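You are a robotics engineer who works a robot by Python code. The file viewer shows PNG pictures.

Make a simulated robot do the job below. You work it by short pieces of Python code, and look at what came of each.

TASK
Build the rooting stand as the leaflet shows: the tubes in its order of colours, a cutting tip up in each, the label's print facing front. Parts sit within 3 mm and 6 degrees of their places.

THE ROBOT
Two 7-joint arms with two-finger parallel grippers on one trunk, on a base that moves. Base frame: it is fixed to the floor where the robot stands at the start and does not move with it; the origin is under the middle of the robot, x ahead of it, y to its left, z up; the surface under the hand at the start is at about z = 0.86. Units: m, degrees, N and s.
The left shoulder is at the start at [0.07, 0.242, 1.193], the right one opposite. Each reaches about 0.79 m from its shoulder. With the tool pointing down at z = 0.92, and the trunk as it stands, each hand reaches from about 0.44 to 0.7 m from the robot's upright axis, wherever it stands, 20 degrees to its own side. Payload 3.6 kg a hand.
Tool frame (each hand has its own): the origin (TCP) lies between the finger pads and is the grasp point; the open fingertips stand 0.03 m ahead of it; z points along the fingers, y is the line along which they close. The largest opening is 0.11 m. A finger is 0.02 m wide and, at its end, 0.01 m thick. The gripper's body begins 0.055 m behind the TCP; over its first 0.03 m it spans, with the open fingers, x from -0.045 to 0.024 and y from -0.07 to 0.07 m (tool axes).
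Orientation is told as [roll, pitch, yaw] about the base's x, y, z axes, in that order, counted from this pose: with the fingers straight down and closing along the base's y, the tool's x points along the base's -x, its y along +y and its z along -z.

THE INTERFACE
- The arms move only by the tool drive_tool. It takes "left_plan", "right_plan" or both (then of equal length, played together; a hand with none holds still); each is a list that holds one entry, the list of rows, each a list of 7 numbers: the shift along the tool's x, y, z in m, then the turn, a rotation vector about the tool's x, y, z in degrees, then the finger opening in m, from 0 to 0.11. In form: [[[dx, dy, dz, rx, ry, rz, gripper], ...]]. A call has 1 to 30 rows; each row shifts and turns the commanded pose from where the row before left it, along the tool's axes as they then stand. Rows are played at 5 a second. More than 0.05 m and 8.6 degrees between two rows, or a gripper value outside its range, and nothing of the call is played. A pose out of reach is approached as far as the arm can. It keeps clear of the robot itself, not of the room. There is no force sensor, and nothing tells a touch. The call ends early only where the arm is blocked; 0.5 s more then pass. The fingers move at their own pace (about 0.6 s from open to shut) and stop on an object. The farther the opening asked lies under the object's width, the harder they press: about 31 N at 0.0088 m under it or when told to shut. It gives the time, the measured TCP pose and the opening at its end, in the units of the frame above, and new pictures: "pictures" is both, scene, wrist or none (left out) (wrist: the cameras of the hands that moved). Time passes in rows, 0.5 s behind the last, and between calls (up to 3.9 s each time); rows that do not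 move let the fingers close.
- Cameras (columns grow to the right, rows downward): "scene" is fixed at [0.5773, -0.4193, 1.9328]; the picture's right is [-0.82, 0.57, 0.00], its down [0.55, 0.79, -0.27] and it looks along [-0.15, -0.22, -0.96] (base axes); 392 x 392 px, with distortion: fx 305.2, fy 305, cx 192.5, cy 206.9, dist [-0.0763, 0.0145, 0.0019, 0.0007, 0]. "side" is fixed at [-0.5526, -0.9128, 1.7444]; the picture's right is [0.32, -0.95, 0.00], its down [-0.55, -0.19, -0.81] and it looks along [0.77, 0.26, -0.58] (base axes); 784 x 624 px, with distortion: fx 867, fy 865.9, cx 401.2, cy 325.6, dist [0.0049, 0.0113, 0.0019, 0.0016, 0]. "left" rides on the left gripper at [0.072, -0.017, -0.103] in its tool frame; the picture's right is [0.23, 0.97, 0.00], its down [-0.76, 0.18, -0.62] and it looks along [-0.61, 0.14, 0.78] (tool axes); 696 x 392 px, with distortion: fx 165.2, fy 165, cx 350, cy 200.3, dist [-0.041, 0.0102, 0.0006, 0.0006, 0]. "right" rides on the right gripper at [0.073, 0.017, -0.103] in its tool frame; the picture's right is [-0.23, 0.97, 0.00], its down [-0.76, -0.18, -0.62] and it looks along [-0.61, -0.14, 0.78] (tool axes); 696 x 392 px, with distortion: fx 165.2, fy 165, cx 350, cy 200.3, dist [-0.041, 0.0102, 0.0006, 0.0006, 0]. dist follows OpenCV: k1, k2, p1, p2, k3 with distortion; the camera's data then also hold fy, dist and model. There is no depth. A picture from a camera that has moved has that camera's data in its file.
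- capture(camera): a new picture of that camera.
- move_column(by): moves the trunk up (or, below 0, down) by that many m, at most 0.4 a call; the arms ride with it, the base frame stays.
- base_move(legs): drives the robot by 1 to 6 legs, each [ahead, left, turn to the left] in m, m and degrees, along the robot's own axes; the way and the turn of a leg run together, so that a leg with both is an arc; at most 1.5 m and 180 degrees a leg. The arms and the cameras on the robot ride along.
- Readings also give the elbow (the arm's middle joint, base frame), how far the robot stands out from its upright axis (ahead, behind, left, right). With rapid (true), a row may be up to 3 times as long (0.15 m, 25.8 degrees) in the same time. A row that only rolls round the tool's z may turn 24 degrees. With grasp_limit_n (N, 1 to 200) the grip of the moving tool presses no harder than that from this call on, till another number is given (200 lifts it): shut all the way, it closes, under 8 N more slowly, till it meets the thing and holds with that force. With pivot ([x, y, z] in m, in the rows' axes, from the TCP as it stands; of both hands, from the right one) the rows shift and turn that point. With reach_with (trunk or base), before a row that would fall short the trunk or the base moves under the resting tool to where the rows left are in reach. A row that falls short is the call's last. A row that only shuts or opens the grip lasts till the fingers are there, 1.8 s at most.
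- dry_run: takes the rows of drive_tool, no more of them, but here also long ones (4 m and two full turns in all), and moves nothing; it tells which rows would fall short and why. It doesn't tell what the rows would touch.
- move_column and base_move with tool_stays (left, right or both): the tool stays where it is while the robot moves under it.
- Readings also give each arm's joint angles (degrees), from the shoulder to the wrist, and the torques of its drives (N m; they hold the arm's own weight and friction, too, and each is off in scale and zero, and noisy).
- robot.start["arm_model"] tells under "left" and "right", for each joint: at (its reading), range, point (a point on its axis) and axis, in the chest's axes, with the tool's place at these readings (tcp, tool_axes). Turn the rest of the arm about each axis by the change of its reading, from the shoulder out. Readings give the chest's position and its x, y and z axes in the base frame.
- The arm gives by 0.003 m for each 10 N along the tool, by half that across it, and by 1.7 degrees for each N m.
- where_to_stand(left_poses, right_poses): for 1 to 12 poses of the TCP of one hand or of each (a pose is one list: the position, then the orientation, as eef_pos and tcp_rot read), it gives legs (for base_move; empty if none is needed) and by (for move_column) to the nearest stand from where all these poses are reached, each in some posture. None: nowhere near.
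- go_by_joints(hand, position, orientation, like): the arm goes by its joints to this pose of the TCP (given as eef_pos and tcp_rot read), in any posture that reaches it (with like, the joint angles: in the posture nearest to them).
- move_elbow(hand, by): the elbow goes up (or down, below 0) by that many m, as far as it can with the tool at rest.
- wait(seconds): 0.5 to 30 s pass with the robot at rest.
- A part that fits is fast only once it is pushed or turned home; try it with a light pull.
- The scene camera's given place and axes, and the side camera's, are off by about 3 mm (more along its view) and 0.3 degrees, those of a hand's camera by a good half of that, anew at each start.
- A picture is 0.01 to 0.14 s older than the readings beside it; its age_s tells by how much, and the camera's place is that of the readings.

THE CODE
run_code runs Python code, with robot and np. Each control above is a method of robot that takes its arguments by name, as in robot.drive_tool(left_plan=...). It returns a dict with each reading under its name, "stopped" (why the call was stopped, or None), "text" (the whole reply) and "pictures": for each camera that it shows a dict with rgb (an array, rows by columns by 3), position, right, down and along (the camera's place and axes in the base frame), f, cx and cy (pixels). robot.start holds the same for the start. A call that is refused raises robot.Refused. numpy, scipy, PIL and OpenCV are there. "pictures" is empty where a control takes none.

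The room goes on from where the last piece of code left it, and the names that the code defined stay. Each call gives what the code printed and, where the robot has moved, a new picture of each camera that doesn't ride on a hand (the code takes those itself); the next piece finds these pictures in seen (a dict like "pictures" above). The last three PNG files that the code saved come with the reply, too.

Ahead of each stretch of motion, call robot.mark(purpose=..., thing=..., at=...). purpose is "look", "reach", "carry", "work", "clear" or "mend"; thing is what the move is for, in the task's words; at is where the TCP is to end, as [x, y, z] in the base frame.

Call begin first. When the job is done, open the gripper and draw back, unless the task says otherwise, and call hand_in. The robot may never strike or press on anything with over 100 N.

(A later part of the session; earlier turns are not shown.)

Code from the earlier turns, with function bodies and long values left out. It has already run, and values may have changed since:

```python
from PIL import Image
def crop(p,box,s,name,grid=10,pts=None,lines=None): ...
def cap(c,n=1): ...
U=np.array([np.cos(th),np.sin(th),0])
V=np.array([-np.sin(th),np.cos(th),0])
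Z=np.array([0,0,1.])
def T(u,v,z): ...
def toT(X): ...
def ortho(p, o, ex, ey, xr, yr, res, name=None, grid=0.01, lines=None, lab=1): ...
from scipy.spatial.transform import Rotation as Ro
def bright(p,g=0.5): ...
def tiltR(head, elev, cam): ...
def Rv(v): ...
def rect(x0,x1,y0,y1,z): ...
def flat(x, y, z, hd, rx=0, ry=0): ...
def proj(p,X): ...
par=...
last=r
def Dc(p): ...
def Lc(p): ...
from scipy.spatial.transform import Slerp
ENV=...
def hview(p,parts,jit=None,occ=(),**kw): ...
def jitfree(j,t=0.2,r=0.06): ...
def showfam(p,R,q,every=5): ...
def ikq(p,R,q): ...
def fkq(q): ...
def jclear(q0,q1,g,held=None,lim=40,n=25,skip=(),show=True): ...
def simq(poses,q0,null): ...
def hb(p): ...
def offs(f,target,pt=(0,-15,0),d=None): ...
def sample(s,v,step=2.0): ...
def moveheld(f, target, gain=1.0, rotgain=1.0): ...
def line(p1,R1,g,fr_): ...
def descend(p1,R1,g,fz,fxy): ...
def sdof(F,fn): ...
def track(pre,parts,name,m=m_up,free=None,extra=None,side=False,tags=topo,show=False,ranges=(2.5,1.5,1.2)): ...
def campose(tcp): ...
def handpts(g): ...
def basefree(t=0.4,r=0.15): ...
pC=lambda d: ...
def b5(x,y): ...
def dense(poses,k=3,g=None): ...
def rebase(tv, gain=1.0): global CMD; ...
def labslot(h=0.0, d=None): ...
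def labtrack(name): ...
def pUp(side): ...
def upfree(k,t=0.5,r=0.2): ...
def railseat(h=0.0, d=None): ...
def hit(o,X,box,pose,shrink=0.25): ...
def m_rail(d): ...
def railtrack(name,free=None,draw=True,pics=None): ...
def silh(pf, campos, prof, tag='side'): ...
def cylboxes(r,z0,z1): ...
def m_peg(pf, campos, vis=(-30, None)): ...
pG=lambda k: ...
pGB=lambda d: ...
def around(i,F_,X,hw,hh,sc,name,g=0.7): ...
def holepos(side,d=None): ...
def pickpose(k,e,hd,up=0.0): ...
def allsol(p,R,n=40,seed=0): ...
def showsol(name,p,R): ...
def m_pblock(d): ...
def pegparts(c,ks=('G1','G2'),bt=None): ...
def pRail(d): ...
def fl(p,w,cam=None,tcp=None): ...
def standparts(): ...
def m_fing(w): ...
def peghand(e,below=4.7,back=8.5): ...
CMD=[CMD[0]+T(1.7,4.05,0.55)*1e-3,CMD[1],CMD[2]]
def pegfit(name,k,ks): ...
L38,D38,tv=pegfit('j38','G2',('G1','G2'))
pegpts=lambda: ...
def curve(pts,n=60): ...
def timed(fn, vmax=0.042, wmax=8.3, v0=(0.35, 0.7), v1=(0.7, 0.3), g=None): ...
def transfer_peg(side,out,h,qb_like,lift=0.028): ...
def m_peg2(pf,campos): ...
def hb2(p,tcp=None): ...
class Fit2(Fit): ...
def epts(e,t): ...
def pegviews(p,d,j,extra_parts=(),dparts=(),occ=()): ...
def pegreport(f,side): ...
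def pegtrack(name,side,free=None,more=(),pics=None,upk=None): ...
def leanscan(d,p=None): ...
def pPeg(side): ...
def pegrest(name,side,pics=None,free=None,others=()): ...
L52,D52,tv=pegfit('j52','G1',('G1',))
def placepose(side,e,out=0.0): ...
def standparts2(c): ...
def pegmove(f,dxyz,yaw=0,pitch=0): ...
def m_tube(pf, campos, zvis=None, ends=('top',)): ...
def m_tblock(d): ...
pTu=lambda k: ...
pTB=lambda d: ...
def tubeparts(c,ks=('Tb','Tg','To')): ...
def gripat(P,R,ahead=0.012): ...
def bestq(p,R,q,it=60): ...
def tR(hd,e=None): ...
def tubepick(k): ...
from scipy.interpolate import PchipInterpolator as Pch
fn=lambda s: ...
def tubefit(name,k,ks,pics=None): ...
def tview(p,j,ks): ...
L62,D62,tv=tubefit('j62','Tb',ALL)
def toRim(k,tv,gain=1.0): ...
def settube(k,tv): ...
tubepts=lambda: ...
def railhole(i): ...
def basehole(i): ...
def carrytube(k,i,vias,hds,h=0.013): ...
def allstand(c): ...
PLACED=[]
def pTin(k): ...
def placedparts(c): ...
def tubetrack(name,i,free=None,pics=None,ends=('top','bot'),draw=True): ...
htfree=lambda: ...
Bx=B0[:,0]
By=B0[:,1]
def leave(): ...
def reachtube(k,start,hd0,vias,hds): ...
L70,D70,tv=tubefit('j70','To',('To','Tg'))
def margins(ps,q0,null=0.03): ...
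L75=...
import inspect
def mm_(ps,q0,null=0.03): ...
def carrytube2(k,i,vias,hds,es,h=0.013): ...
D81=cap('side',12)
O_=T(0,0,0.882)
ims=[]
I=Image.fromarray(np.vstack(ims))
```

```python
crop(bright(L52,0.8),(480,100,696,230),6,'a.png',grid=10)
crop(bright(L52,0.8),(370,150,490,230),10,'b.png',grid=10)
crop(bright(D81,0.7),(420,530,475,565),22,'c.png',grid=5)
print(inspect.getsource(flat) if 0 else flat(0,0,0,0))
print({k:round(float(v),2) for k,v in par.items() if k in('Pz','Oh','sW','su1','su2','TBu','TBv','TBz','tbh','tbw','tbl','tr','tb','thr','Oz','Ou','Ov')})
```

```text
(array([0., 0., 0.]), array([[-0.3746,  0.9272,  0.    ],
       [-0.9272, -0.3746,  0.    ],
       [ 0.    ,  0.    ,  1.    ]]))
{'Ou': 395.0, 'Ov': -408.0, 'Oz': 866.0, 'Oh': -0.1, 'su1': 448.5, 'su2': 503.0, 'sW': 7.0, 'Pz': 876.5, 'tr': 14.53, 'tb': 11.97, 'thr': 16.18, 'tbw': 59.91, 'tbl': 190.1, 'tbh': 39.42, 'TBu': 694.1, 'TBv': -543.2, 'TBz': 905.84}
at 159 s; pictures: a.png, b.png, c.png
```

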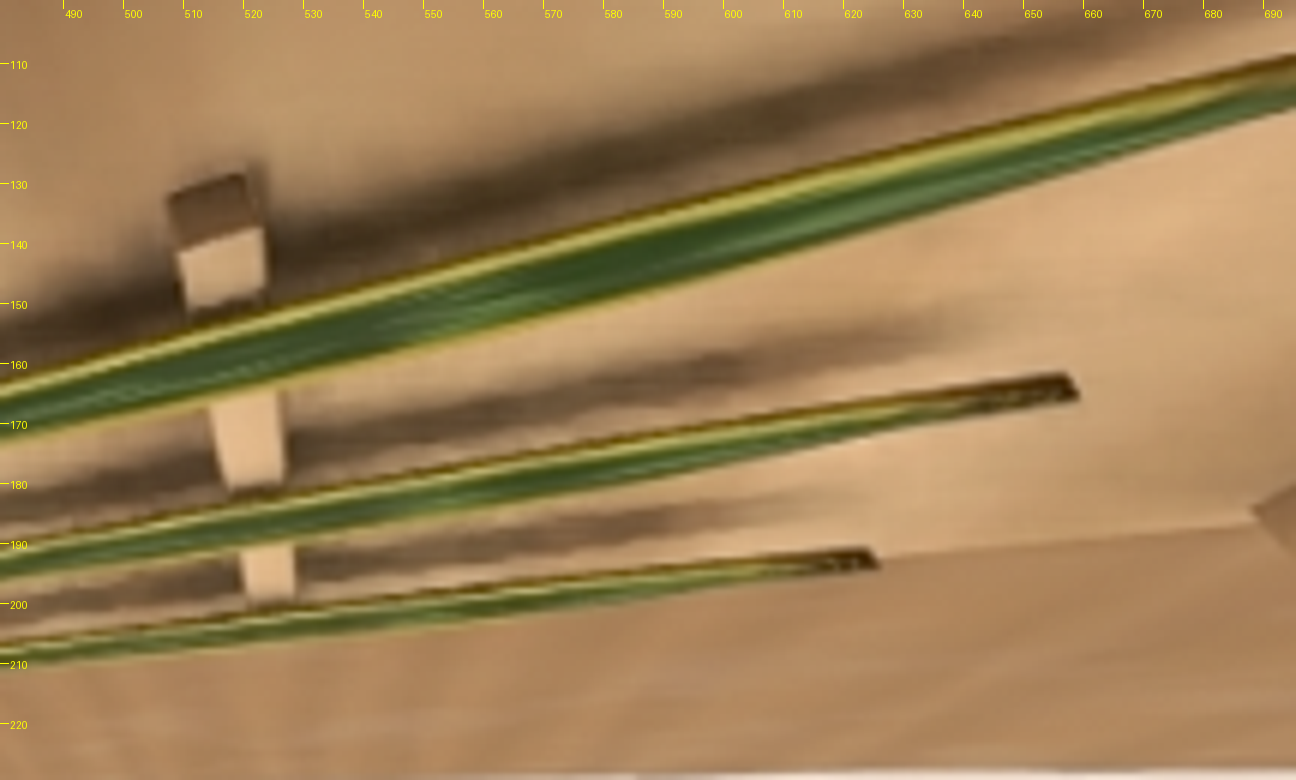

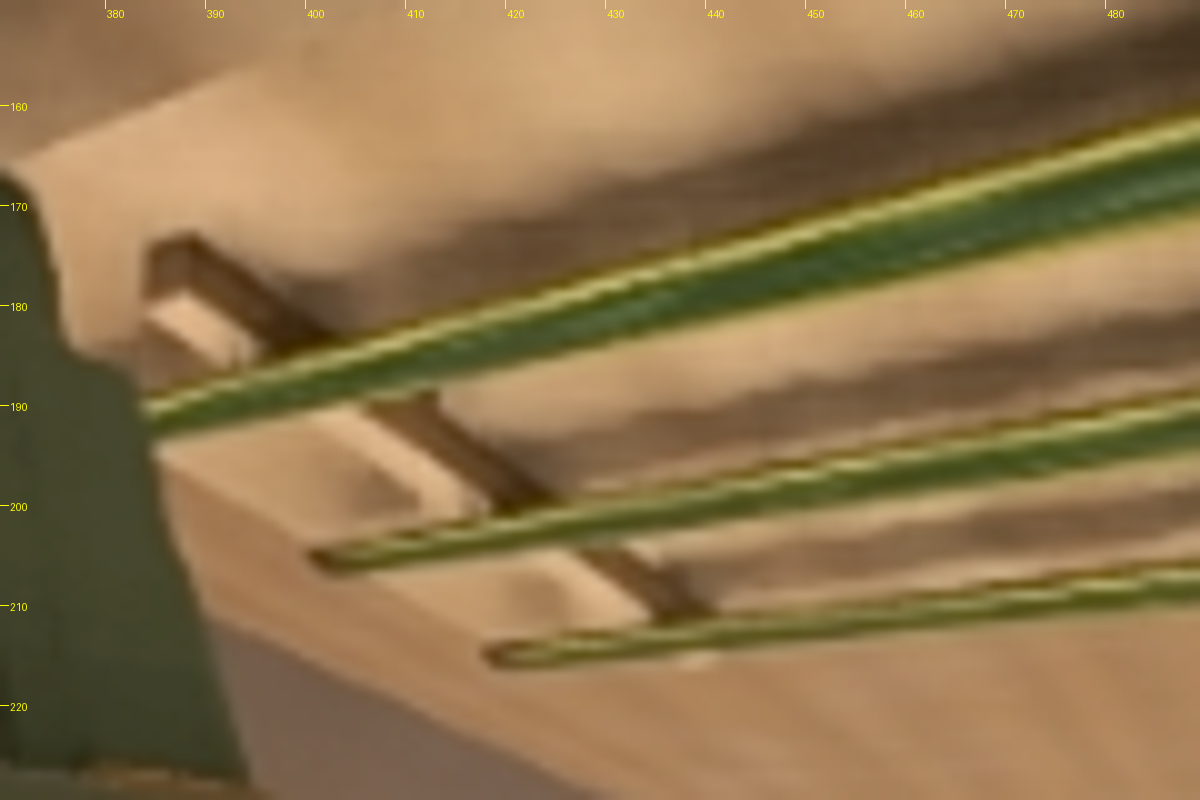

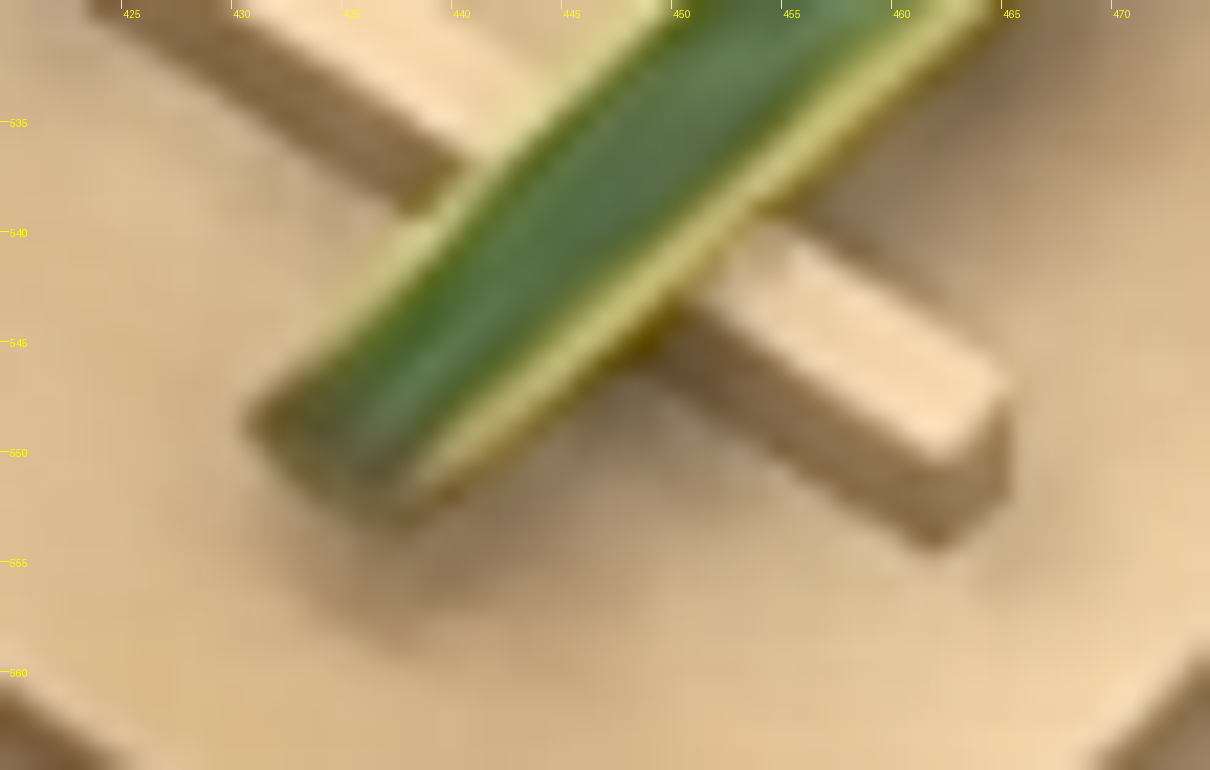

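```python
CS=[0,50,100,140,165,185,203,220]
for i_,w_ in enumerate([6.3,8.2,9.8,10.9,10.9,9.6,6.0,0.8]):par['cw%d'%i_]=w_
par.update(ct=4.,cL=220.,cb1=438.,cb2=557.,cbW=8.,cbz=876.5,cbv0=-458.4,cbv1=-628.4)
for k_,v_ in zip(('C0','C1','C2'),(-478.4,-543.4,-608.4)):par.update({k_+'u':409.5,k_+'v':v_,k_+'h':0.})
def pCu(k):
    def f(d):
        R=Rv(Z*np.radians(d[k+'h']))@np.stack([U,V,Z],1);return T(d[k+'u']*1e-3,d[k+'v']*1e-3,(d['cbz']+d['ct']/2)*1e-3),R
    return f
def m_cut(pf,campos,s0=0,s1=999,ends=True):
    def m(d):
        p,R=pf(d);c=R.T@(campos-p)*1e3;r=d['ct']/2*0.8;S_=CS[:-1]+[d['cL']];E=[];tags=[];Bx_=[]
        def off(s,w,sg):
            y=sg*max(w-r,0);z0=d['ct']/2-r;dv=np.array([c[1]-y,c[2]]);dv/=np.linalg.norm(dv);n=np.array([dv[1],-dv[0]])*sg*np.sign(c[2])
            return (s,y+n[0]*min(r,w),n[1]*r+np.sign(n[1])*z0)
        for i in range(len(S_)-1):
            w0,w1=d['cw%d'%i],d['cw%d'%(i+1)]
            Bx_.append(((S_[i]+0.5,-min(w0,w1)+1.6,-d['ct']/2+1),(S_[i+1],min(w0,w1)-1.6,d['ct']/2-1)) if min(w0,w1)>2 else ((S_[i],-2,-1),(S_[i]+8,2,1)))
            if S_[i+1]<=s0 or S_[i]>=s1:continue
            for sg in(-1,1):E.append(('l',off(S_[i],w0,sg),off(S_[i+1],w1,sg)));tags.append('side')
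        if ends and s0==0:
            z=d['ct']/2*np.sign(c[2])*(1 if c[0]>0 else -1);E.append(('l',(0,-d['cw0']-1,z),(0,d['cw0']+1,z)));tags.append('butt')
        return E,tags,Bx_
    return m
pO_=lambda d:(T(0,0,0),np.stack([U,V,Z],1))
def m_bars(d):
    E=[];Bb_=[]
    for u in(d['cb1'],d['cb2']):
        a,b=u-d['cbW']/2,u+d['cbW']/2
        for z in(d['cbz'],866.4):E+=rect(a,b,d['cbv1'],d['cbv0'],z)
        Bb_.append(((a+.1,d['cbv1']+.1,860),(b-.1,d['cbv0']-.1,d['cbz']-.1)))
    return E,(['top']*4+['bot']*4)*2,Bb_
def cutparts(c,ks=('C0','C1','C2')):return [(m_cut(pCu(k),c['position']),pCu(k),None) for k in ks]+[(m_bars,pO_,None),(m_tblock,pTB,None)]
vs=[dict(p=D81,cam='D',parts=cutparts(Dc(D81)),occ=[],w=1.3)]
fr={}
for nm,p in(('c75_',L75),('c62_',L62),('c70_',L70),('c52_',L52),('c38_',L38)):
    H=hb2(p);v=hview(p,cutparts(Lc(p))[:4]+([] if nm in('c52_','c38_') else [(m_tblock,pTB,['out','bot'])]),nm,minc=0.03);v['occ']=H[:3]+H[4:];vs.append(v);fr.update(jitfree(nm,1.0,0.12))
fr.update({'cw%d'%i:(None,1.) for i in range(7)});fr.update(ct=(4,1.),cb1=(None,2),cb2=(None,2),cbW=(8,1),cbz=(876.5,.5),cbv0=(None,3),cbv1=(None,3))
for k in('C0','C1','C2'):fr.update({k+'u':(None,2),k+'v':(None,2),k+'h':(0,.5)})
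F=Fit2(par,vs);F.run(fr,ranges=(2.5,1.5,1.2),show=False)
print(' '.join('%s=%.2f(%.2f)'%(k,par[k],F.sd[k]) for k in F.names),[(len(r),round(float(np.median(np.abs(r))),2)) for r in F.res(par,True) if len(r)])
F.draw(0,(345,405,545,565),6,'a.png',g=0.8);F.draw(4,(380,100,696,230),4,'b.png',g=0.8);around(2,F,T(.52,-.57,.88),110,70,6,'c.png')
```

```text
c75_0=1.48(0.35) c75_1=0.20(0.48) c75_2=1.03(0.33) c75_3=-0.06(0.09) c75_4=-0.12(0.07) c75_5=0.07(0.05) c62_0=3.10(0.31) c62_1=-0.11(0.35) c62_2=0.58(0.28) c62_3=-0.12(0.07) c62_4=-0.08(0.06) c62_5=0.12(0.04) c70_0=0.91(0.39) c70_1=0.34(0.48) c70_2=1.10(0.59) c70_3=0.01(0.10) c70_4=-0.11(0.09) c70_5=0.10(0.06) c52_0=-1.75(0.27) c52_1=-1.81(0.20) c52_2=-0.19(0.25) c52_3=-0.02(0.03) c52_4=-0.01(0.05) c52_5=-0.02(0.03) c38_0=-1.64(0.36) c38_1=-2.04(0.24) c38_2=-2.24(0.41) c38_3=0.09(0.05) c38_4=0.09(0.08) c38_5=0.13(0.04) cw0=4.84(0.09) cw1=6.63(0.06) cw2=7.76(0.06) cw3=8.93(0.07) cw4=8.85(0.08) cw5=8.47(0.08) cw6=6.08(0.10) ct=3.26(0.06) cb1=439.02(0.07) cb2=558.96(0.07) cbW=7.52(0.06) cbz=875.75(0.07) cbv0=-449.99(0.21) cbv1=-626.47(0.57) C0u=409.82(0.20) C0v=-477.17(0.10) C0h=-0.11(0.04) C1u=409.40(0.19) C1v=-542.29(0.09) C1h=-0.15(0.03) C2u=409.23(0.17) C2v=-607.48(0.09) C2h=-0.17(0.03) [(930, 0.11), (384, 0.18), (603, 0.21), (140, 0.3), (748, 0.19), (385, 0.18)]
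at 159 s; pictures: a.png, b.png, c.png
```

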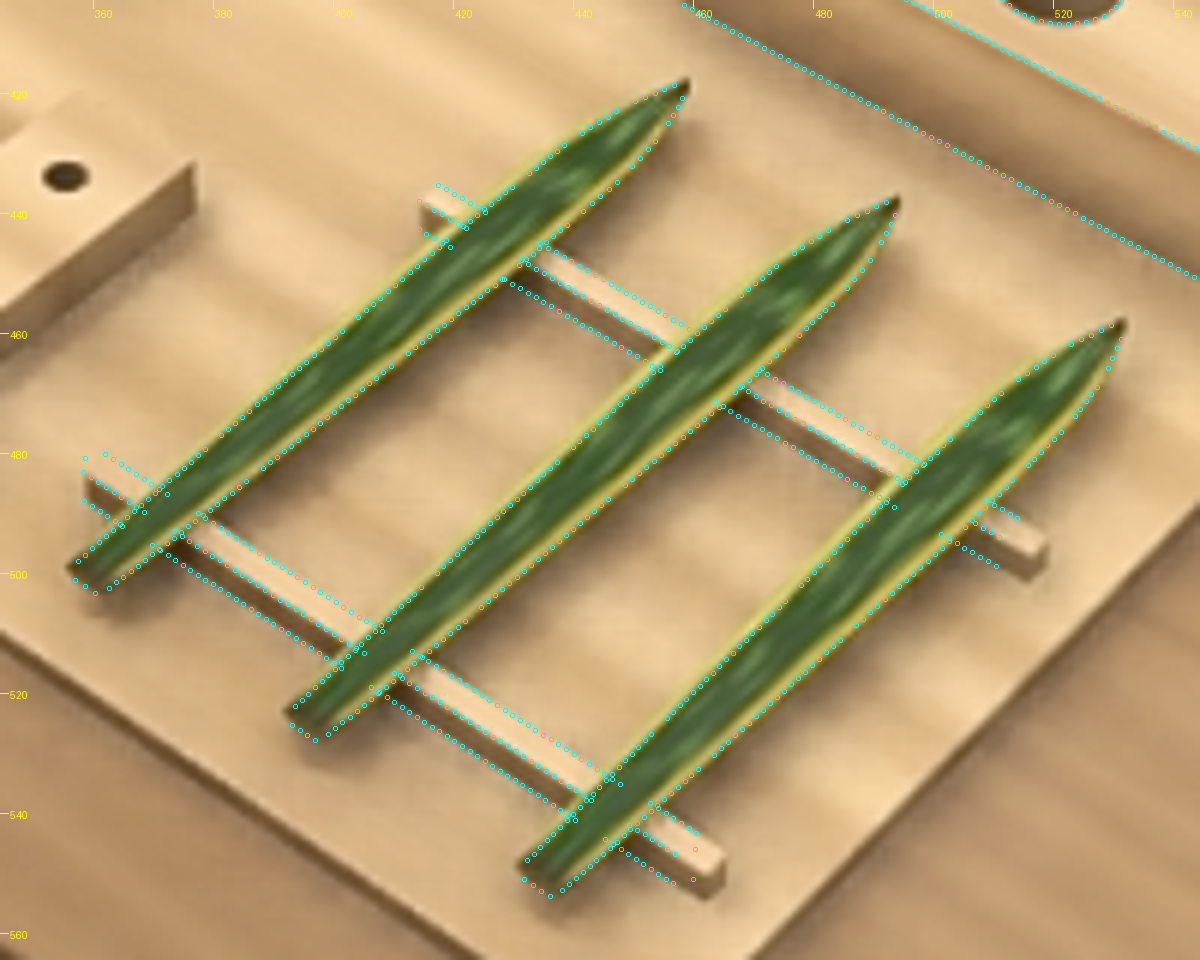

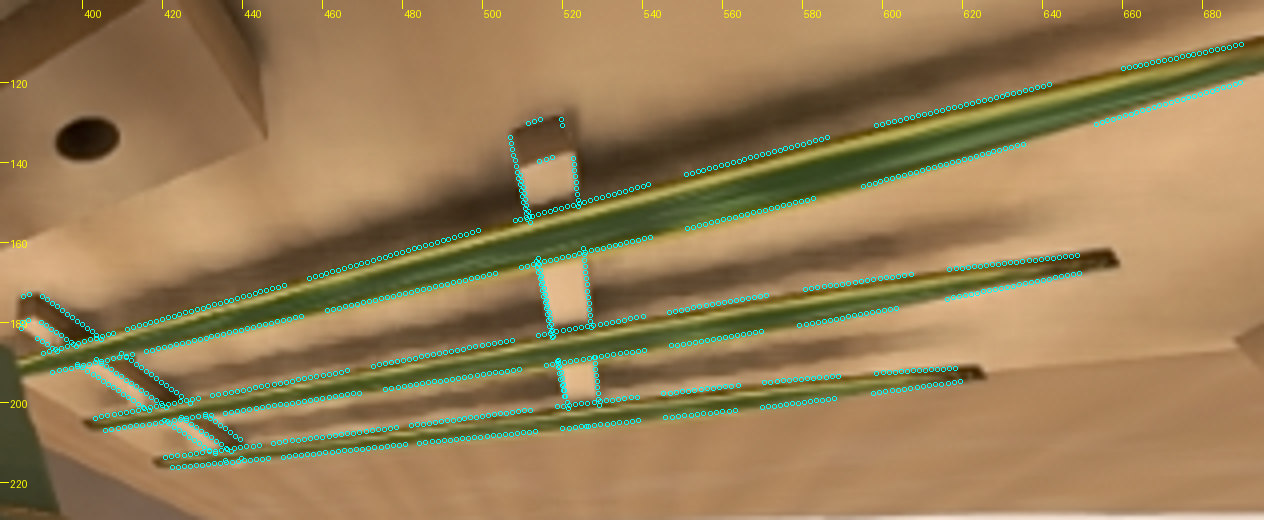

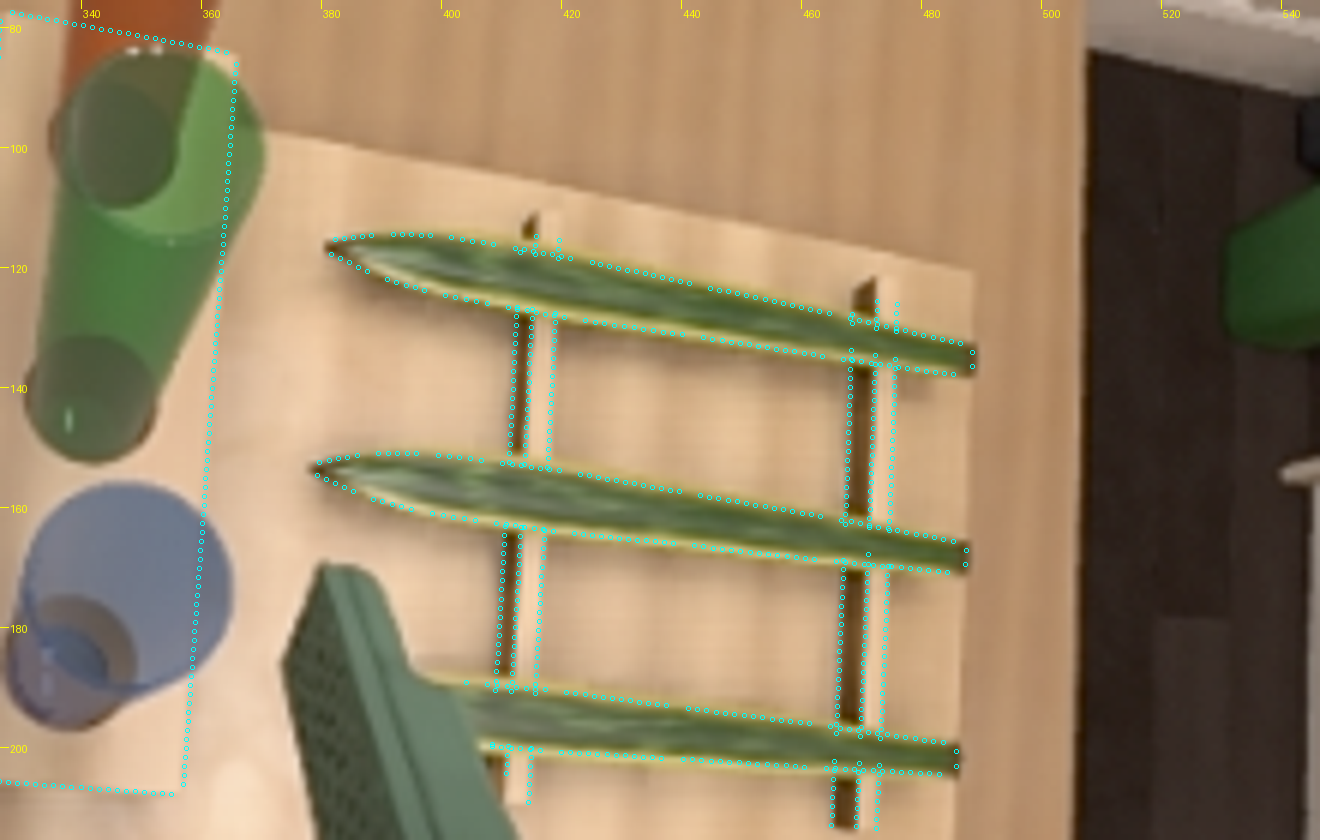

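```python
for i_,w_ in enumerate([6.3,8.2,9.8,10.9,10.9,9.8,6.5,0.8]):par['cw%d'%i_]=w_
par.update(ct=4.,cbz=876.3,cbW=8.,cbv0=-453.4,cbv1=-633.4)
for k_,v_ in zip(('C0','C1','C2'),(-478.2,-543.2,-608.2)):par.update({k_+'u':409.5,k_+'v':v_,k_+'h':0.})
SG=168.;ZF=0.8700
def cutpick(k,tl):
    p,R=pCu(k)(par);Rp=tiltR(-R[:,0],90-tl,'up');c=p+R[:,0]*SG*1e-3
    zt=30.3-(c[2]*1e3-869.3-9.5*np.sin(np.radians(abs(tl))))/np.cos(np.radians(tl))
    return c-Rp[:,2]*zt*1e-3,Rp
def cutinhand(k,tl):
    p,R=pCu(k)(par);tp,Rp=cutpick(k,tl);return Rp.T@(p-tp),Rp.T@R
RB=np.stack([Z,-Bx,-By],1);print(np.linalg.det(RB))
def bladepts(t,Rh):return np.array([[s,y*np.interp(s,CS,[par['cw%d'%i] for i in range(8)]),z] for s in np.linspace(0,220,23) for y in(-1,1) for z in(-2,2)])@Rh.T+t*1e3
def reachcut(k,tl,start,hd0,el0,vias):
    pp,Rp=cutpick(k,tl);pa=start[0]
    cv=curve([pa]+vias+[pp-Rp[:,2]*0.11,pp-Rp[:,2]*0.03]);R00=start[1]@tR(hd0,el0).T
    hf=Pch([0,.1,.85,1],[hd0,hd0-3,-178,-180]);ef=Pch([0,.1,.8,1],[el0,el0+1,89-tl,90-tl])
    fn=lambda s:(cv(s),Rv(Ro.from_matrix(R00).as_rotvec()*(1-s))@tR(float(hf(s)),float(ef(s))))
    return timed(fn,vmax=0.042,v0=(0.6,),v1=(0.7,0.45,0.2),g=0.045)
q0=last['left_joint angles'];lv=leave();print(q0)
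for tl in(0,5,10,15):
    ps=lv+reachcut('C0',tl,lv[-1],-87,49,[lv[-1][0]+Z*0.025-By*0.05,T(.66,-.25,1.08)])
    print(tl,len(ps),*mm_(ps,q0),simq(ps,q0,0.03))
```

```text
1.0
[-34.0, 73.6, 63.5, 46.8, 144.7, -111.8, 134.4]
0 21 [21, 22, 22, 21, 21, 16, 15, 13, 13, 13, 14, 17, 20, 23, 22, 19, 15, 11, 8, 6, 6] [-60. 128.  45.  96. 122. -72. 117.] (array([-60., 128.,  45.,  96., 122., -73., 117.]), 6, np.float64(0.0), array([ 0.58, -0.22,  1.25]))
5 21 [21, 22, 22, 21, 21, 16, 14, 13, 12, 12, 13, 15, 17, 20, 22, 19, 15, 10, 7, 5, 5] [-61. 128.  45.  92. 129. -73. 110.] (array([-61., 128.,  45.,  92., 129., -73., 110.]), 5, np.float64(0.0), array([ 0.58, -0.22,  1.25]))
10 21 [21, 22, 22, 21, 21, 16, 14, 12, 11, 11, 11, 13, 14, 17, 19, 18, 14, 9, 6, 4, 4] [-62. 128.  46.  87. 137. -75. 103.] (array([-62., 128.,  46.,  87., 137., -75., 104.]), 4, np.float64(0.0), array([ 0.58, -0.22,  1.24]))
15 21 [21, 22, 22, 21, 21, 16, 14, 11, 10, 9, 9, 10, 11, 13, 14, 15, 12, 7, 4, 2, 2] [-64. 128.  47.  82. 144. -78.  98.] (array([-64., 128.,  46.,  82., 144., -78.,  98.]), 2, np.float64(0.0), array([ 0.58, -0.22,  1.24]))
at 159 s; pictures: none, as the robot has not moved
```

```python
print(toT(np.array(last['chest position'])),toT(fkq(q0)[2][1]))
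```

```text
[ 0.0569 -0.2599  1.1952] [ 0.2776 -0.1587  1.1926]
at 159 s; pictures: none, as the robot has not moved
```

```python
for tl in(0,10):
  for k in('C0','C1','C2'):
    print('==',k,tl);showfam(*cutpick(k,tl),[-62,128,46,87,137,-75,104],every=7)
```

```text
== C0 0
[-51 146  16  95 137 -45  98] [ 0.542 -0.286  1.303] 1
[-57 136  31  95 125 -58 110] [ 0.567 -0.251  1.269] 9
== C1 0
[-64 145  36  80 134 -62 105] [ 0.547 -0.306  1.253] 2
== C2 0
[-66 147  44  62 141 -70 103] [ 0.542 -0.318  1.247] 0
== C0 10
[-53 146  14  87 161 -51  78] [ 0.544 -0.288  1.295] 1
[-57 137  28  87 145 -59  92] [ 0.566 -0.256  1.267] 9
[-66 129  45  87 134 -70 102] [ 0.581 -0.229  1.231] 0
== C1 10
[-65 146  33  71 154 -65  90] [ 0.546 -0.311  1.247] 1
== C2 10
[-66 147  40  53 160 -75  90] [ 0.543 -0.317  1.246] 0
at 159 s; pictures: none, as the robot has not moved
```

```python
def cutplace(i,t,Rh,h):
    # butt h above the tube's rim
    R=RB@Rh.T;return basehole(i)*[1,1,0]+Z*(1.007+h)-R@t,R
for tl in(0,10):
  for k in('C0','C2'):
    print('==',k,tl);showfam(*cutpick(k,tl),[54,49,-40,82,120,-126,127],every=7)
  for i in(-1,1):
    for h in(0.01,-0.137):
      print('== place',i,h,tl);showfam(*cutplace(i,*cutinhand('C0',tl),h),[-1,56,21,107,18,-102,102],every=9)
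print('now');showfam(CMD[0]+Z*0.05,CMD[1],q0,every=7)
```

```text
95  107 -122  134] [ 0.559 -0.191  1.059] 38
[  44   43  -28   95  106 -139  139] [ 0.532 -0.202  1.015] 25
[  40   33  -14   95  110 -159  147] [ 0.499 -0.222  0.98 ] 5
== C2 0
[ 110   22 -145   59  150  -66   97] [ 0.509 -0.366  1.232] 2
[ 104   28 -127   59  135  -76  106] [ 0.527 -0.347  1.205] 20
[  95   32 -107   59  123  -86  113] [ 0.537 -0.333  1.171] 40
[ 86  33 -87  59 113 -98 118] [ 0.537 -0.325  1.135] 51
[  76   31  -66   59  103 -110  121] [ 0.527 -0.323  1.098] 51
[  67   26  -45   59   93 -123  123] [ 0.506 -0.329  1.063] 41
[  61   18  -25   59   81 -134  122] [ 0.476 -0.343  1.035] 30
[  59    8   -6   59   66 -142  117] [ 0.44  -0.363  1.02 ] 22
[  59    0   10   59   47 -142  107] [ 0.407 -0.385  1.019] 22
[  61   -8   24   59   27 -137   96] [ 0.381 -0.404  1.028] 15
[  65  -14   38   59    8 -130   84] [ 0.361 -0.422  1.044] 9
[  70  -18   52   59  -11 -122   74] [ 0.345 -0.437  1.066] 5
[  76  -22   67   59  -29 -112   64] [ 0.335 -0.45   1.093] 1
== place -1 0.01 0
[ 128    8  108  123   30  -63 -116] [ 0.471 -0.359  1.337] 21
[108   4  97 123  22 -58 -90] [ 0.469 -0.402  1.243] 21
[ 89   3  86 123  13 -57 -63] [ 0.466 -0.404  1.144] 21
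[ 70   6  75 123   6 -60 -36] [ 0.464 -0.368  1.053] 21
[ 51  13  66 123   3 -66  -8] [ 0.463 -0.297  0.981] 21
[ 32  22  59 123   3 -73  19] [ 0.462 -0.2    0.943] 21
[ 12  34  55 123   6 -82  45] [ 0.462 -0.094  0.948] 21
[-10  45  56 123  13 -89  70] [ 0.464 -0.003  0.995] 21
[-34  55  64 123  19 -94  92] [0.465 0.058 1.066] 21
[-61  60  77 123  25 -97 110] [0.467 0.085 1.14 ] 5
== place -1 -0.137 0
[-65  64  50 115   9 -99 140] [0.48  0.075 1.142] 1
[-43  53  42 115  -1 -89 120] [0.446 0.074 1.067] 23
[-25  39  43 115 -11 -77  97] [0.41  0.039 0.988] 29
[ -9  25  48 115 -17 -63  72] [ 0.381 -0.03   0.926] 29
[  6  14  56 115 -17 -50  46] [ 0.367 -0.117  0.895] 29
[ 21   6  65 115  -9 -41  18] [ 0.367 -0.201  0.895] 29
[ 35   1  75 115   4 -37 -11] [ 0.377 -0.27   0.917] 24
[ 48  -2  85 115  19 -38 -39] [ 0.394 -0.326  0.955] 21
[ 63  -1  96 115  34 -43 -65] [ 0.42  -0.371  1.012] 22
[ 81   3 109 115  46 -54 -88] [ 0.457 -0.395  1.093] 26
== place 1 0.01 0
[103  -9  96 112  19 -31 -98] [ 0.414 -0.439  1.219] 14
[ 92  -9  86 112   1 -30 -70] [ 0.413 -0.439  1.161] 14
[ 80  -7  75 112 -14 -34 -42] [ 0.416 -0.425  1.102] 16
[ 66  -1  63 112 -23 -43 -15] [ 0.426 -0.388  1.039] 22
[ 52   8  50 112 -24 -56  11] [ 0.445 -0.323  0.984] 31
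[ 38  21  40 112 -18 -71  35] [ 0.47  -0.237  0.958] 32
[ 26  36  31 112  -8 -86  58] [ 0.497 -0.148  0.97 ] 32
[ 13  53  26 112   5 -99  81] [ 0.522 -0.072  1.016] 32
[  -3   69   27  112   20 -107  103] [ 0.539 -0.02   1.088] 32
[ -27   79   41  112   29 -111  118] [ 0.545 -0.002  1.147] 32
[ -54   82   64  112   33 -111  124] [0.547 0.001 1.174] 12
== place 1 -0.137 0
[ 124   89 -145  104   31 -114  156] [ 0.564 -0.032  1.18 ] 2
[  98   89 -120  104   31 -113  156] [ 0.564 -0.031  1.178] 16
[  73   90  -94  104   31 -113  155] [ 0.563 -0.031  1.177] 17
[  47   89  -68  104   31 -113  155] [ 0.563 -0.03   1.176] 17
[  22   89  -43  104   30 -113  155] [ 0.563 -0.03   1.175] 17
[  -3   88  -17  104   29 -113  153] [ 0.561 -0.028  1.17 ] 19
[ -13   77    4  104   18 -109  139] [ 0.544 -0.012  1.116] 33
[ -7  59  13 104   1 -99 117] [ 0.509 -0.016  1.037] 40
[  1  43  21 104 -14 -85  96] [ 0.47  -0.053  0.969] 40
[ 11  27  31 104 -27 -69  75] [ 0.431 -0.117  0.923] 40
[ 22  13  43 104 -36 -52  53] [ 0.4   -0.198  0.907] 36
[ 35   2  56 104 -38 -36  29] [ 0.382 -0.278  0.922] 25
[ 47  -5  67 104 -29 -25   2] [ 0.378 -0.336  0.955] 18
[ 55  -8  76 104 -12 -19 -27] [ 0.38  -0.37   0.985] 15
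[ 62  -9  83 104   9 -18 -54] [ 0.385 -0.392  1.013] 14
[ 70  -9  91 104  30 -21 -81] [ 0.394 -0.41   1.046] 14
== C0 10
[ 120   47 -146   87  141  -63   96] [ 0.573 -0.244  1.253] 1
[ 110   54 -127   87  131  -74  105] [ 0.584 -0.22   1.216] 20
[  96   57 -107   87  125  -85  112] [ 0.587 -0.205  1.179] 39
[ 82  58 -86  87 121 -96 117] [ 0.585 -0.196  1.143] 43
[  68   56  -66   87  118 -107  122] [ 0.577 -0.192  1.106] 46
[  56   51  -46   87  116 -121  127] [ 0.562 -0.194  1.066] 43
[  47   44  -28   87  115 -137  134] [ 0.539 -0.206  1.026] 27
[  43   35  -15   87  119 -157  144] [ 0.511 -0.225  0.994] 7
== C2 10
[ 105   24 -139   48  161  -78   90] [ 0.515 -0.363  1.205] 3
[  99   28 -120   48  146  -85   98] [ 0.526 -0.349  1.181] 18
[ 91  30 -99  48 132 -94 105] [ 0.531 -0.339  1.153] 32
[  83   30  -78   48  120 -104  110] [ 0.528 -0.334  1.124] 44
[  75   27  -57   48  109 -115  114] [ 0.517 -0.336  1.094] 46
[  69   22  -36   48   97 -127  117] [ 0.497 -0.344  1.068] 37
[  65   15  -16   48   83 -137  116] [ 0.472 -0.359  1.05 ] 27
[  64    7    3   48   66 -143  112] [ 0.444 -0.378  1.044] 21
[  66    0   20   48   46 -143  104] [ 0.42  -0.397  1.048] 21
[  68   -6   35   48   26 -138   94] [ 0.402 -0.413  1.059] 17
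[  72  -10   50   48    6 -132   84] [ 0.389 -0.427  1.076] 13
[  78  -13   65   48  -13 -124   74] [ 0.38  -0.439  1.096] 10
[  83  -15   80   48  -33 -115   67] [ 0.376 -0.447  1.12 ] 8
[  90  -16   96   48  -52 -106   60] [ 0.378 -0.452  1.146] 7
[ 96 -14 113  48 -71 -96  57] [ 0.386 -0.452  1.172] 9
== place -1 0.01 10
[ 135    6  105  122   11  -50 -115] [ 0.454 -0.348  1.369] 22
[117   3  95 122   2 -53 -88] [ 0.461 -0.393  1.291] 22
[ 99   3  84 122  -4 -60 -60] [ 0.469 -0.407  1.198] 22
[ 79   7  74 122  -5 -69 -33] [ 0.478 -0.382  1.102] 22
[ 60  14  64 122  -1 -80  -7] [ 0.485 -0.32   1.022] 22
[ 42  24  58 122   7 -90  18] [ 0.489 -0.229  0.972] 22
[ 22  36  54 122  17 -99  42] [ 0.49  -0.126  0.964] 22
[   0   47   56  122   27 -104   66] [ 0.487 -0.03   0.998] 22
[ -26   56   65  122   35 -104   86] [0.481 0.039 1.06 ] 22
[ -54   61   80  122   41 -102  101] [0.475 0.076 1.129] 12
== place -1 -0.137 10
[ 108   12  119  118   35  -63 -106] [ 0.502 -0.373  1.232] 26
[ 89   4 108 118  27 -56 -81] [ 0.47  -0.4    1.137] 26
[ 71   0  96 118  17 -52 -54] [ 0.439 -0.386  1.049] 23
[ 53   0  84 118   8 -52 -27] [ 0.414 -0.339  0.976] 23
[ 36   4  72 118   1 -57   1] [ 0.395 -0.266  0.923] 26
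[ 18  12  61 118  -2 -64  28] [ 0.387 -0.172  0.899] 26
[  0  23  53 118   0 -72  55] [ 0.392 -0.072  0.914] 26
[-18  36  48 118   5 -81  81] [0.411 0.014 0.968] 26
[-38  50  48 118  12 -89 105] [0.439 0.068 1.049] 26
[-62  61  56 118  20 -94 126] [0.468 0.083 1.132] 4
== place 1 0.01 10
[115  -8 100 111  -2 -27 -93] [ 0.413 -0.427  1.28 ] 15
[104  -9  90 111 -18 -31 -65] [ 0.414 -0.439  1.226] 14
[ 90  -7  77 111 -27 -41 -37] [ 0.42  -0.435  1.156] 16
[ 74  -1  63 111 -28 -54 -13] [ 0.436 -0.404  1.079] 22
[ 59   8  50 111 -22 -70  10] [ 0.459 -0.344  1.016] 31
[ 46  21  40 111 -11 -86  32] [ 0.486 -0.263  0.983] 33
[ 34  36  31 111   2 -99  55] [ 0.512 -0.176  0.985] 33
[  22   52   26  111   18 -109   77] [ 0.533 -0.095  1.022] 33
[   6   69   26  111   34 -115   99] [ 0.546 -0.034  1.089] 33
[ -19   79   41  111   43 -115  113] [ 0.549 -0.009  1.148] 33
[ -47   83   64  111   46 -114  118] [ 0.549 -0.003  1.174] 19
== place 1 -0.137 10
[ -64   87   51  107   37 -107  144] [ 0.556 -0.016  1.177] 2
[ -38   84   27  107   35 -107  141] [ 0.552 -0.011  1.161] 28
[ -14   72   15  107   25 -106  126] [ 0.534 -0.005  1.097] 37
[ -2  54  20 107  10 -99 103] [ 0.5   -0.03   1.013] 37
[  8  37  28 107  -5 -88  80] [ 0.463 -0.086  0.951] 37
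[ 19  21  37 107 -16 -74  58] [ 0.429 -0.165  0.918] 37
[ 32   8  49 107 -24 -59  34] [ 0.404 -0.252  0.922] 31
[ 47  -2  63 107 -26 -45  10] [ 0.391 -0.33   0.957] 21
[ 61  -7  76 107 -20 -34 -17] [ 0.392 -0.385  1.008] 16
[ 73  -9  88 107  -6 -29 -45] [ 0.399 -0.416  1.06 ] 14
[ 83  -8  98 107  11 -28 -73] [ 0.41 -0.43  1.11] 15
now
[  20   68   64   48  129 -160  170] [ 0.554 -0.041  1.105] 2
[   3   71   64   48  132 -142  158] [ 0.545 -0.015  1.116] 14
[ -19   74   69   48  139 -129  150] [0.537 0.007 1.134] 22
[ -41   76   76   48  147 -118  142] [0.532 0.021 1.155] 17
[ -64   77   85   48  155 -110  136] [0.529 0.028 1.177] 2
at 159 s; pictures: none, as the robot has not moved
```

```python
TL=10
def tbox(u0,u1,v0,v1,z0,z1):return (((u0,v0,z0),(u1,v1,z1)),pO_(par))
ENV['bar1']=tbox(435,443,-633,-453,860,876.3);ENV['bar2']=tbox(555,563,-633,-453,860,876.3)
for k in('C0','C1','C2'):ENV[k]=(((0,-11,-2),(220,11,2)),pCu(k)(par))
ENV['tblock']=tbox(664,724,-638,-448,860,906)
lv=leave();qa=simq(lv,q0,0.03)[0];print(qa)
pp,Rp=cutpick('C0',TL);ph=pp-Rp[:,2]*0.03
for like in([56,51,-46,87,116,-121,127],[68,56,-66,87,118,-107,122],[82,58,-86,87,121,-96,117]):
    qb,e=ikq(ph,Rp,like);print(qb.round(),e);jclear(qa,qb,0.052,lim=45)
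    print([toT(fkq(qa+(qb-qa)*s)[2][3]).round(2).tolist() for s in(0,.25,.5,.75,1)])
```

```text
[ -31.   74.   71.   48.  143. -121.  143.]
[  60.   53.  -47.   87.  121. -125.  130.] 8.642103156775815e-06
near {('fing', 'upLt'): (38.1, 2), ('fing', 'Tg'): (-2.0, 2), ('fing', 'To'): (-12.1, 5), ('fing', 'rail'): (-6.0, 5), ('fing', 'pegL'): (41.9, 3), ('body', 'upLt'): (7.6, 4), ('body', 'pegL'): (12.1, 5), ('body', 'Tg'): (-10.4, 6), ('body', 'rail'): (-5.1, 8), ('body', 'To'): (-12.3, 8), ('fing', 'Tb'): (16.6, 8), ('body', 'upL'): (36.5, 6), ('fing', 'label'): (9.5, 7), ('body', 'Tb'): (-8.4, 10), ('fing', 'base'): (31.4, 8), ('body', 'upRt'): (19.4, 12), ('body', 'pegR'): (17.8, 11), ('fore', 'Tg'): (31.9, 10), ('body', 'upR'): (14.2, 11), ('body', 'label'): (33.7, 10), ('fing', 'table'): (12.8, 16), ('fing', 'tray'): (6.3, 16), ('fing', 'upR'): (38.3, 11), ('fore', 'To'): (23.2, 11), ('fore', 'Tb'): (25.1, 12), ('body', 'leaf'): (17.7, 14), ('fing', 'leaf'): (25.9, 13), ('fore', 'upRt'): (44.6, 13), ('fing', 'lhold'): (35.5, 17), ('fing', 'tblock'): (0.2, 19), ('body', 'tblock'): (44.2, 18), ('fing', 'C0'): (4.5, 21), ('fing', 'bar2'): (27.6, 24), ('fing', 'C1'): (26.0, 24)}
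[[ 0.819 -0.091  1.05 ]
 [ 0.796 -0.136  0.991]
 [ 0.765 -0.201  0.944]
 [ 0.727 -0.278  0.915]
 [ 0.681 -0.356  0.905]
 [ 0.633 -0.425  0.913]
 [ 0.587 -0.478  0.93 ]]
[[0.53, 0.02, 1.14], [0.53, -0.01, 1.09], [0.54, -0.06, 1.06], [0.56, -0.13, 1.06], [0.57, -0.2, 1.08]]
[  72.   57.  -66.   87.  122. -111.  124.] 9.927253817147233e-06
near {('fing', 'upLt'): (41.6, 1), ('fing', 'Tg'): (2.0, 2), ('fing', 'To'): (-13.9, 4), ('fing', 'rail'): (-6.0, 4), ('fing', 'pegL'): (44.6, 1), ('body', 'upLt'): (17.2, 4), ('body', 'Tg'): (-10.5, 5), ('body', 'pegL'): (23.4, 5), ('fing', 'Tb'): (6.7, 6), ('body', 'rail'): (-5.2, 8), ('body', 'To'): (-9.6, 7), ('body', 'Tb'): (-11.6, 8), ('fing', 'label'): (22.7, 6), ('fing', 'pegR'): (37.5, 9), ('body', 'upRt'): (9.8, 11), ('body', 'pegR'): (12.3, 10), ('fing', 'base'): (38.3, 8), ('fing', 'upR'): (28.0, 10), ('fing', 'upRt'): (41.4, 9), ('fore', 'Tg'): (41.3, 9), ('fore', 'To'): (31.9, 10), ('body', 'upR'): (7.3, 10), ('fing', 'leaf'): (19.5, 11), ('fing', 'tray'): (18.2, 17), ('body', 'leaf'): (14.5, 12), ('body', 'label'): (44.1, 10), ('fing', 'table'): (24.7, 17), ('fore', 'Tb'): (31.9, 11), ('fing', 'tblock'): (-2.1, 18), ('fing', 'C0'): (10.9, 20), ('fing', 'bar2'): (27.6, 24), ('fing', 'C1'): (26.0, 24)}
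[[ 0.819 -0.091  1.05 ]
 [ 0.799 -0.149  0.993]
 [ 0.768 -0.225  0.949]
 [ 0.727 -0.308  0.924]
 [ 0.678 -0.385  0.916]
 [ 0.627 -0.444  0.921]
 [ 0.587 -0.478  0.93 ]]
[[0.53, 0.02, 1.14], [0.54, -0.01, 1.1], [0.55, -0.07, 1.07], [0.57, -0.13, 1.08], [0.58, -0.19, 1.12]]
[  85.   59.  -86.   87.  125. -100.  119.] 7.434095152918356e-06
near {('fing', 'upLt'): (43.2, 1), ('fing', 'Tg'): (5.3, 1), ('fing', 'To'): (-13.0, 3), ('body', 'upLt'): (18.7, 3), ('fing', 'rail'): (-5.9, 5), ('body', 'Tg'): (-5.1, 5), ('body', 'rail'): (-3.6, 9), ('body', 'pegL'): (25.1, 4), ('fing', 'Tb'): (0.6, 5), ('body', 'To'): (-9.6, 6), ('body', 'Tb'): (-10.5, 8), ('fing', 'label'): (30.3, 6), ('fing', 'pegR'): (30.8, 8), ('fing', 'upR'): (22.3, 8), ('fing', 'upRt'): (34.3, 8), ('body', 'upRt'): (7.2, 10), ('body', 'pegR'): (7.8, 8), ('body', 'upR'): (9.3, 9), ('fing', 'leaf'): (13.7, 10), ('fing', 'base'): (43.3, 8), ('fore', 'Tg'): (43.7, 8), ('fore', 'To'): (34.4, 9), ('body', 'leaf'): (9.7, 11), ('fore', 'Tb'): (33.2, 10), ('fing', 'table'): (30.1, 17), ('fing', 'tray'): (23.6, 17), ('fing', 'tblock'): (-6.1, 16), ('fing', 'C0'): (15.2, 20), ('fing', 'C1'): (25.9, 23), ('fing', 'bar2'): (27.5, 23)}
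[[ 0.819 -0.091  1.05 ]
 [ 0.8   -0.161  0.991]
 [ 0.767 -0.249  0.949]
 [ 0.72  -0.339  0.927]
 [ 0.667 -0.414  0.923]
 [ 0.617 -0.462  0.926]
 [ 0.587 -0.478  0.93 ]]
[[0.53, 0.02, 1.14], [0.54, -0.02, 1.1], [0.56, -0.08, 1.08], [0.58, -0.14, 1.1], [0.59, -0.19, 1.15]]
at 159 s; pictures: none, as the robot has not moved
```

```python
def trace(ps,q0,null=0.03):
    out=[];q=q0
    for p in ps:
        q,m,e,el=simq([p],q,null);out.append(np.r_[q,m,el[2]*100])
    return np.array(out)
def reachcut(k,tl,start,hd0,el0,vias,hk,ek,h=0.03):
    pp,Rp=cutpick(k,tl);pa=start[0]
    cv=curve([pa]+vias+[pp-Rp[:,2]*(h+0.06),pp-Rp[:,2]*h]);R00=start[1]@tR(hd0,el0).T
    hf=Pch(*hk);ef=Pch(*ek)
    fn=lambda s:(cv(s),Rv(Ro.from_matrix(R00).as_rotvec()*(1-s))@tR(float(hf(s)),float(ef(s))))
    return timed(fn,vmax=0.042,v0=(0.6,),v1=(0.7,0.45,0.2),g=0.045)
p0=lv[-1][0]
for vias in([p0+Z*0.01-By*0.07,T(.66,-.22,1.0)],[p0+Z*0.01-By*0.08,T(.62,-.15,1.0)],[p0+Z*0.01-By*0.08,T(.64,-.16,1.0),T(.60,-.35,.95)]):
  for hk,ek in((([0,.1,.85,1],[-87,-90,-178,-180]),([0,.1,.8,1],[49,50,79,80])),(([0,.5,.9,1],[-87,-110,-176,-180]),([0,.5,.9,1],[49,49,78,80])),(([0,.5,.9,1],[-87,-100,-176,-180]),([0,.2,.5,1],[49,55,78,80]))):
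    ps=lv+reachcut('C0',TL,lv[-1],-87,49,vias,hk,ek);tr_=trace(ps,q0);print(len(ps),'maxj2',tr_[:,1].max(),'minm',tr_[:,7].min(),tr_[-1],tr_[::2,1])
```

```text
21 maxj2 129.0 minm 6.0 [-60. 129.  42.  87. 138. -73. 102.   6. 125.] [ 73.  73.  69.  64.  67.  73.  82.  97. 114. 126. 129.]
22 maxj2 131.0 minm 8.0 [-58. 131.  37.  87. 141. -70.  99.   8. 126.] [ 73.  73.  69.  60.  59.  66.  81. 101. 115. 125. 130.]
22 maxj2 127.0 minm 0.0 [-63. 127.  46.  87. 137. -75. 104.   3. 124.] [ 73.  73.  69.  62.  69.  81.  90. 100. 109. 119. 126.]
21 maxj2 129.0 minm 5.0 [-61. 129.  43.  87. 138. -73. 102.   5. 125.] [ 73.  73.  69.  61.  62.  67.  75.  91. 112. 125. 129.]
22 maxj2 130.0 minm 8.0 [-58. 130.  38.  87. 140. -70. 100.   8. 126.] [ 73.  73.  69.  57.  54.  60.  74.  93. 111. 123. 130.]
23 maxj2 127.0 minm 0.0 [-63. 127.  46.  87. 136. -75. 104.   3. 124.] [ 73.  73.  69.  58.  61.  71.  81.  91. 101. 113. 124. 127.]
22 maxj2 130.0 minm 7.0 [-59. 130.  40.  87. 140. -71. 101.   7. 126.] [ 73.  73.  69.  58.  57.  61.  70.  84. 106. 123. 129.]
23 maxj2 132.0 minm 9.0 [-57. 132.  36.  87. 142. -69.  98.   9. 126.] [ 73.  73.  68.  55.  49.  52.  65.  86. 110. 122. 130. 132.]
24 maxj2 128.0 minm 0.0 [-62. 128.  45.  87. 137. -75. 103.   4. 124.] [ 73.  73.  69.  57.  55.  68.  81.  91. 100. 110. 120. 127.]
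at 159 s; pictures: none, as the robot has not moved
```

```python
def backoff(lv,pe,Re,g=0.052):
    pa,Ra=lv[-1][:2];cv=curve([pa,pa+Z*0.03-By*0.015,pe]);sl_=Slerp([0,1],Ro.from_matrix([Ra,Re]))
    return timed(lambda s:(cv(s),sl_(s).as_matrix()),vmax=0.042,v0=(0.6,),v1=(0.8,0.5),g=g)
for pe in(T(.72,-.12,1.12),T(.68,-.15,1.12),T(.66,-.2,1.12),T(.66,-.15,1.08)):
  for hd,e in((-87,49),(-105,55)):
    ps=lv+backoff(lv,pe,tR(hd,e));qa,m,_,el=simq(ps,q0,0.03)
    for h in(0.05,0.09):
        qb,e_=ikq(pp-Rp[:,2]*h,Rp,[62,53,-55,87,118,-115,125]);res=jclear(qa,qb,0.052,lim=70,show=False,skip=('C0','C1','C2','bar1','bar2'))
        w=sorted(res.items(),key=lambda x:x[1][0])[:3]
        print(toT(pe).round(2),hd,e,h,qa,m,qb.round(),w)
```

```text
[ 0.72 -0.12  1.12] -87 49 0.05 [ -47.   60.   93.   88.  149. -123.  172.] 0 [  68.   56.  -56.   88.  125. -121.  129.] [(('fing', 'tblock'), (31.8, 15)), (('fing', 'tray'), (42.9, 19)), (('fing', 'lhold'), (43.6, 13))]
[ 0.72 -0.12  1.12] -87 49 0.09 [ -47.   60.   93.   88.  149. -123.  172.] 0 [  73.   56.  -57.   87.  131. -127.  133.] [(('fing', 'tblock'), (43.3, 15)), (('body', 'To'), (54.5, 6)), (('body', 'Tb'), (59.1, 7))]
[ 0.72 -0.12  1.12] -105 55 0.05 [ -52.   67.   94.   79.  162. -139.  166.] 2 [  68.   56.  -56.   88.  125. -121.  129.] [(('fing', 'lhold'), (29.1, 15)), (('fing', 'tblock'), (30.7, 17)), (('fing', 'tray'), (37.2, 17))]
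[ 0.72 -0.12  1.12] -105 55 0.09 [ -52.   67.   94.   79.  162. -139.  166.] 2 [  73.   56.  -57.   87.  131. -127.  133.] [(('fing', 'tblock'), (41.3, 17)), (('body', 'To'), (50.0, 6)), (('fing', 'lhold'), (51.3, 15))]
[ 0.68 -0.15  1.12] -87 49 0.05 [ -56.   55.   95.  102.  147. -111.  172.] 0 [  68.   56.  -56.   88.  125. -121.  129.] [(('fing', 'pblock'), (36.0, 18)), (('fing', 'tray'), (38.3, 19)), (('fing', 'lhold'), (43.2, 12))]
[ 0.68 -0.15  1.12] -87 49 0.09 [ -56.   55.   95.  102.  147. -111.  172.] 0 [  73.   56.  -57.   87.  131. -127.  133.] [(('fing', 'pblock'), (58.7, 17)), (('fing', 'tblock'), (59.8, 14)), (('fing', 'lhold'), (60.6, 12))]
[ 0.68 -0.15  1.12] -105 55 0.05 [ -54.   63.   94.   94.  159. -131.  169.] 3 [  68.   56.  -56.   88.  125. -121.  129.] [(('fing', 'lhold'), (36.4, 14)), (('fing', 'tray'), (39.6, 19)), (('fing', 'tblock'), (44.5, 16))]
[ 0.68 -0.15  1.12] -105 55 0.09 [ -54.   63.   94.   94.  159. -131.  169.] 3 [  73.   56.  -57.   87.  131. -127.  133.] [(('fing', 'lhold'), (56.7, 14)), (('fing', 'tblock'), (56.8, 15)), (('fing', 'tray'), (66.3, 16))]
[ 0.66 -0.2   1.12] -87 49 0.05 [-64.  57.  96. 110. 142. -97. 172.] 0 [  68.   56.  -56.   88.  125. -121.  129.] [(('fing', 'pblock'), (27.3, 17)), (('fing', 'tray'), (33.9, 19)), (('fing', 'table'), (40.4, 19))]
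[ 0.66 -0.2   1.12] -87 49 0.09 [-64.  57.  96. 110. 142. -97. 172.] 0 [  73.   56.  -57.   87.  131. -127.  133.] [(('fing', 'pblock'), (48.8, 17)), (('fing', 'tray'), (60.8, 17)), (('fing', 'lhold'), (62.9, 12))]
[ 0.66 -0.2   1.12] -105 55 0.05 [ -52.   65.   90.  102.  154. -122.  172.] 0 [  68.   56.  -56.   88.  125. -121.  129.] [(('fing', 'tray'), (42.4, 20)), (('fing', 'pblock'), (43.7, 19)), (('fing', 'lhold'), (47.7, 14))]
[ 0.66 -0.2   1.12] -105 55 0.09 [ -52.   65.   90.  102.  154. -122.  172.] 0 [  73.   56.  -57.   87.  131. -127.  133.] [(('fing', 'tblock'), (63.0, 15)), (('fing', 'lhold'), (67.4, 14)), (('fing', 'pblock'), (69.6, 18))]
[ 0.66 -0.15  1.08] -87 49 0.05 [ -48.   49.   88.  108.  142. -111.  172.] 0 [  68.   56.  -56.   88.  125. -121.  129.] [(('fing', 'pblock'), (33.4, 16)), (('fing', 'tray'), (41.1, 19)), (('fing', 'table'), (47.6, 19))]
[ 0.66 -0.15  1.08] -87 49 0.09 [ -48.   49.   88.  108.  142. -111.  172.] 0 [  73.   56.  -57.   87.  131. -127.  133.] [(('fing', 'pblock'), (54.3, 16)), (('fing', 'lhold'), (64.2, 10)), (('fing', 'tray'), (67.5, 16))]
[ 0.66 -0.15  1.08] -105 55 0.05 [ -51.   57.   87.  101.  153. -125.  165.] 7 [  68.   56.  -56.   88.  125. -121.  129.] [(('fing', 'lhold'), (32.3, 13)), (('fing', 'pblock'), (33.2, 18)), (('fing', 'tray'), (35.6, 17))]
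[ 0.66 -0.15  1.08] -105 55 0.09 [ -51.   57.   87.  101.  153. -125.  165.] 7 [  73.   56.  -57.   87.  131. -127.  133.] [(('fing', 'lhold'), (49.5, 12)), (('fing', 'pblock'), (56.9, 16)), (('fing', 'tray'), (59.4, 15))]
at 159 s; pictures: none, as the robot has not moved
```

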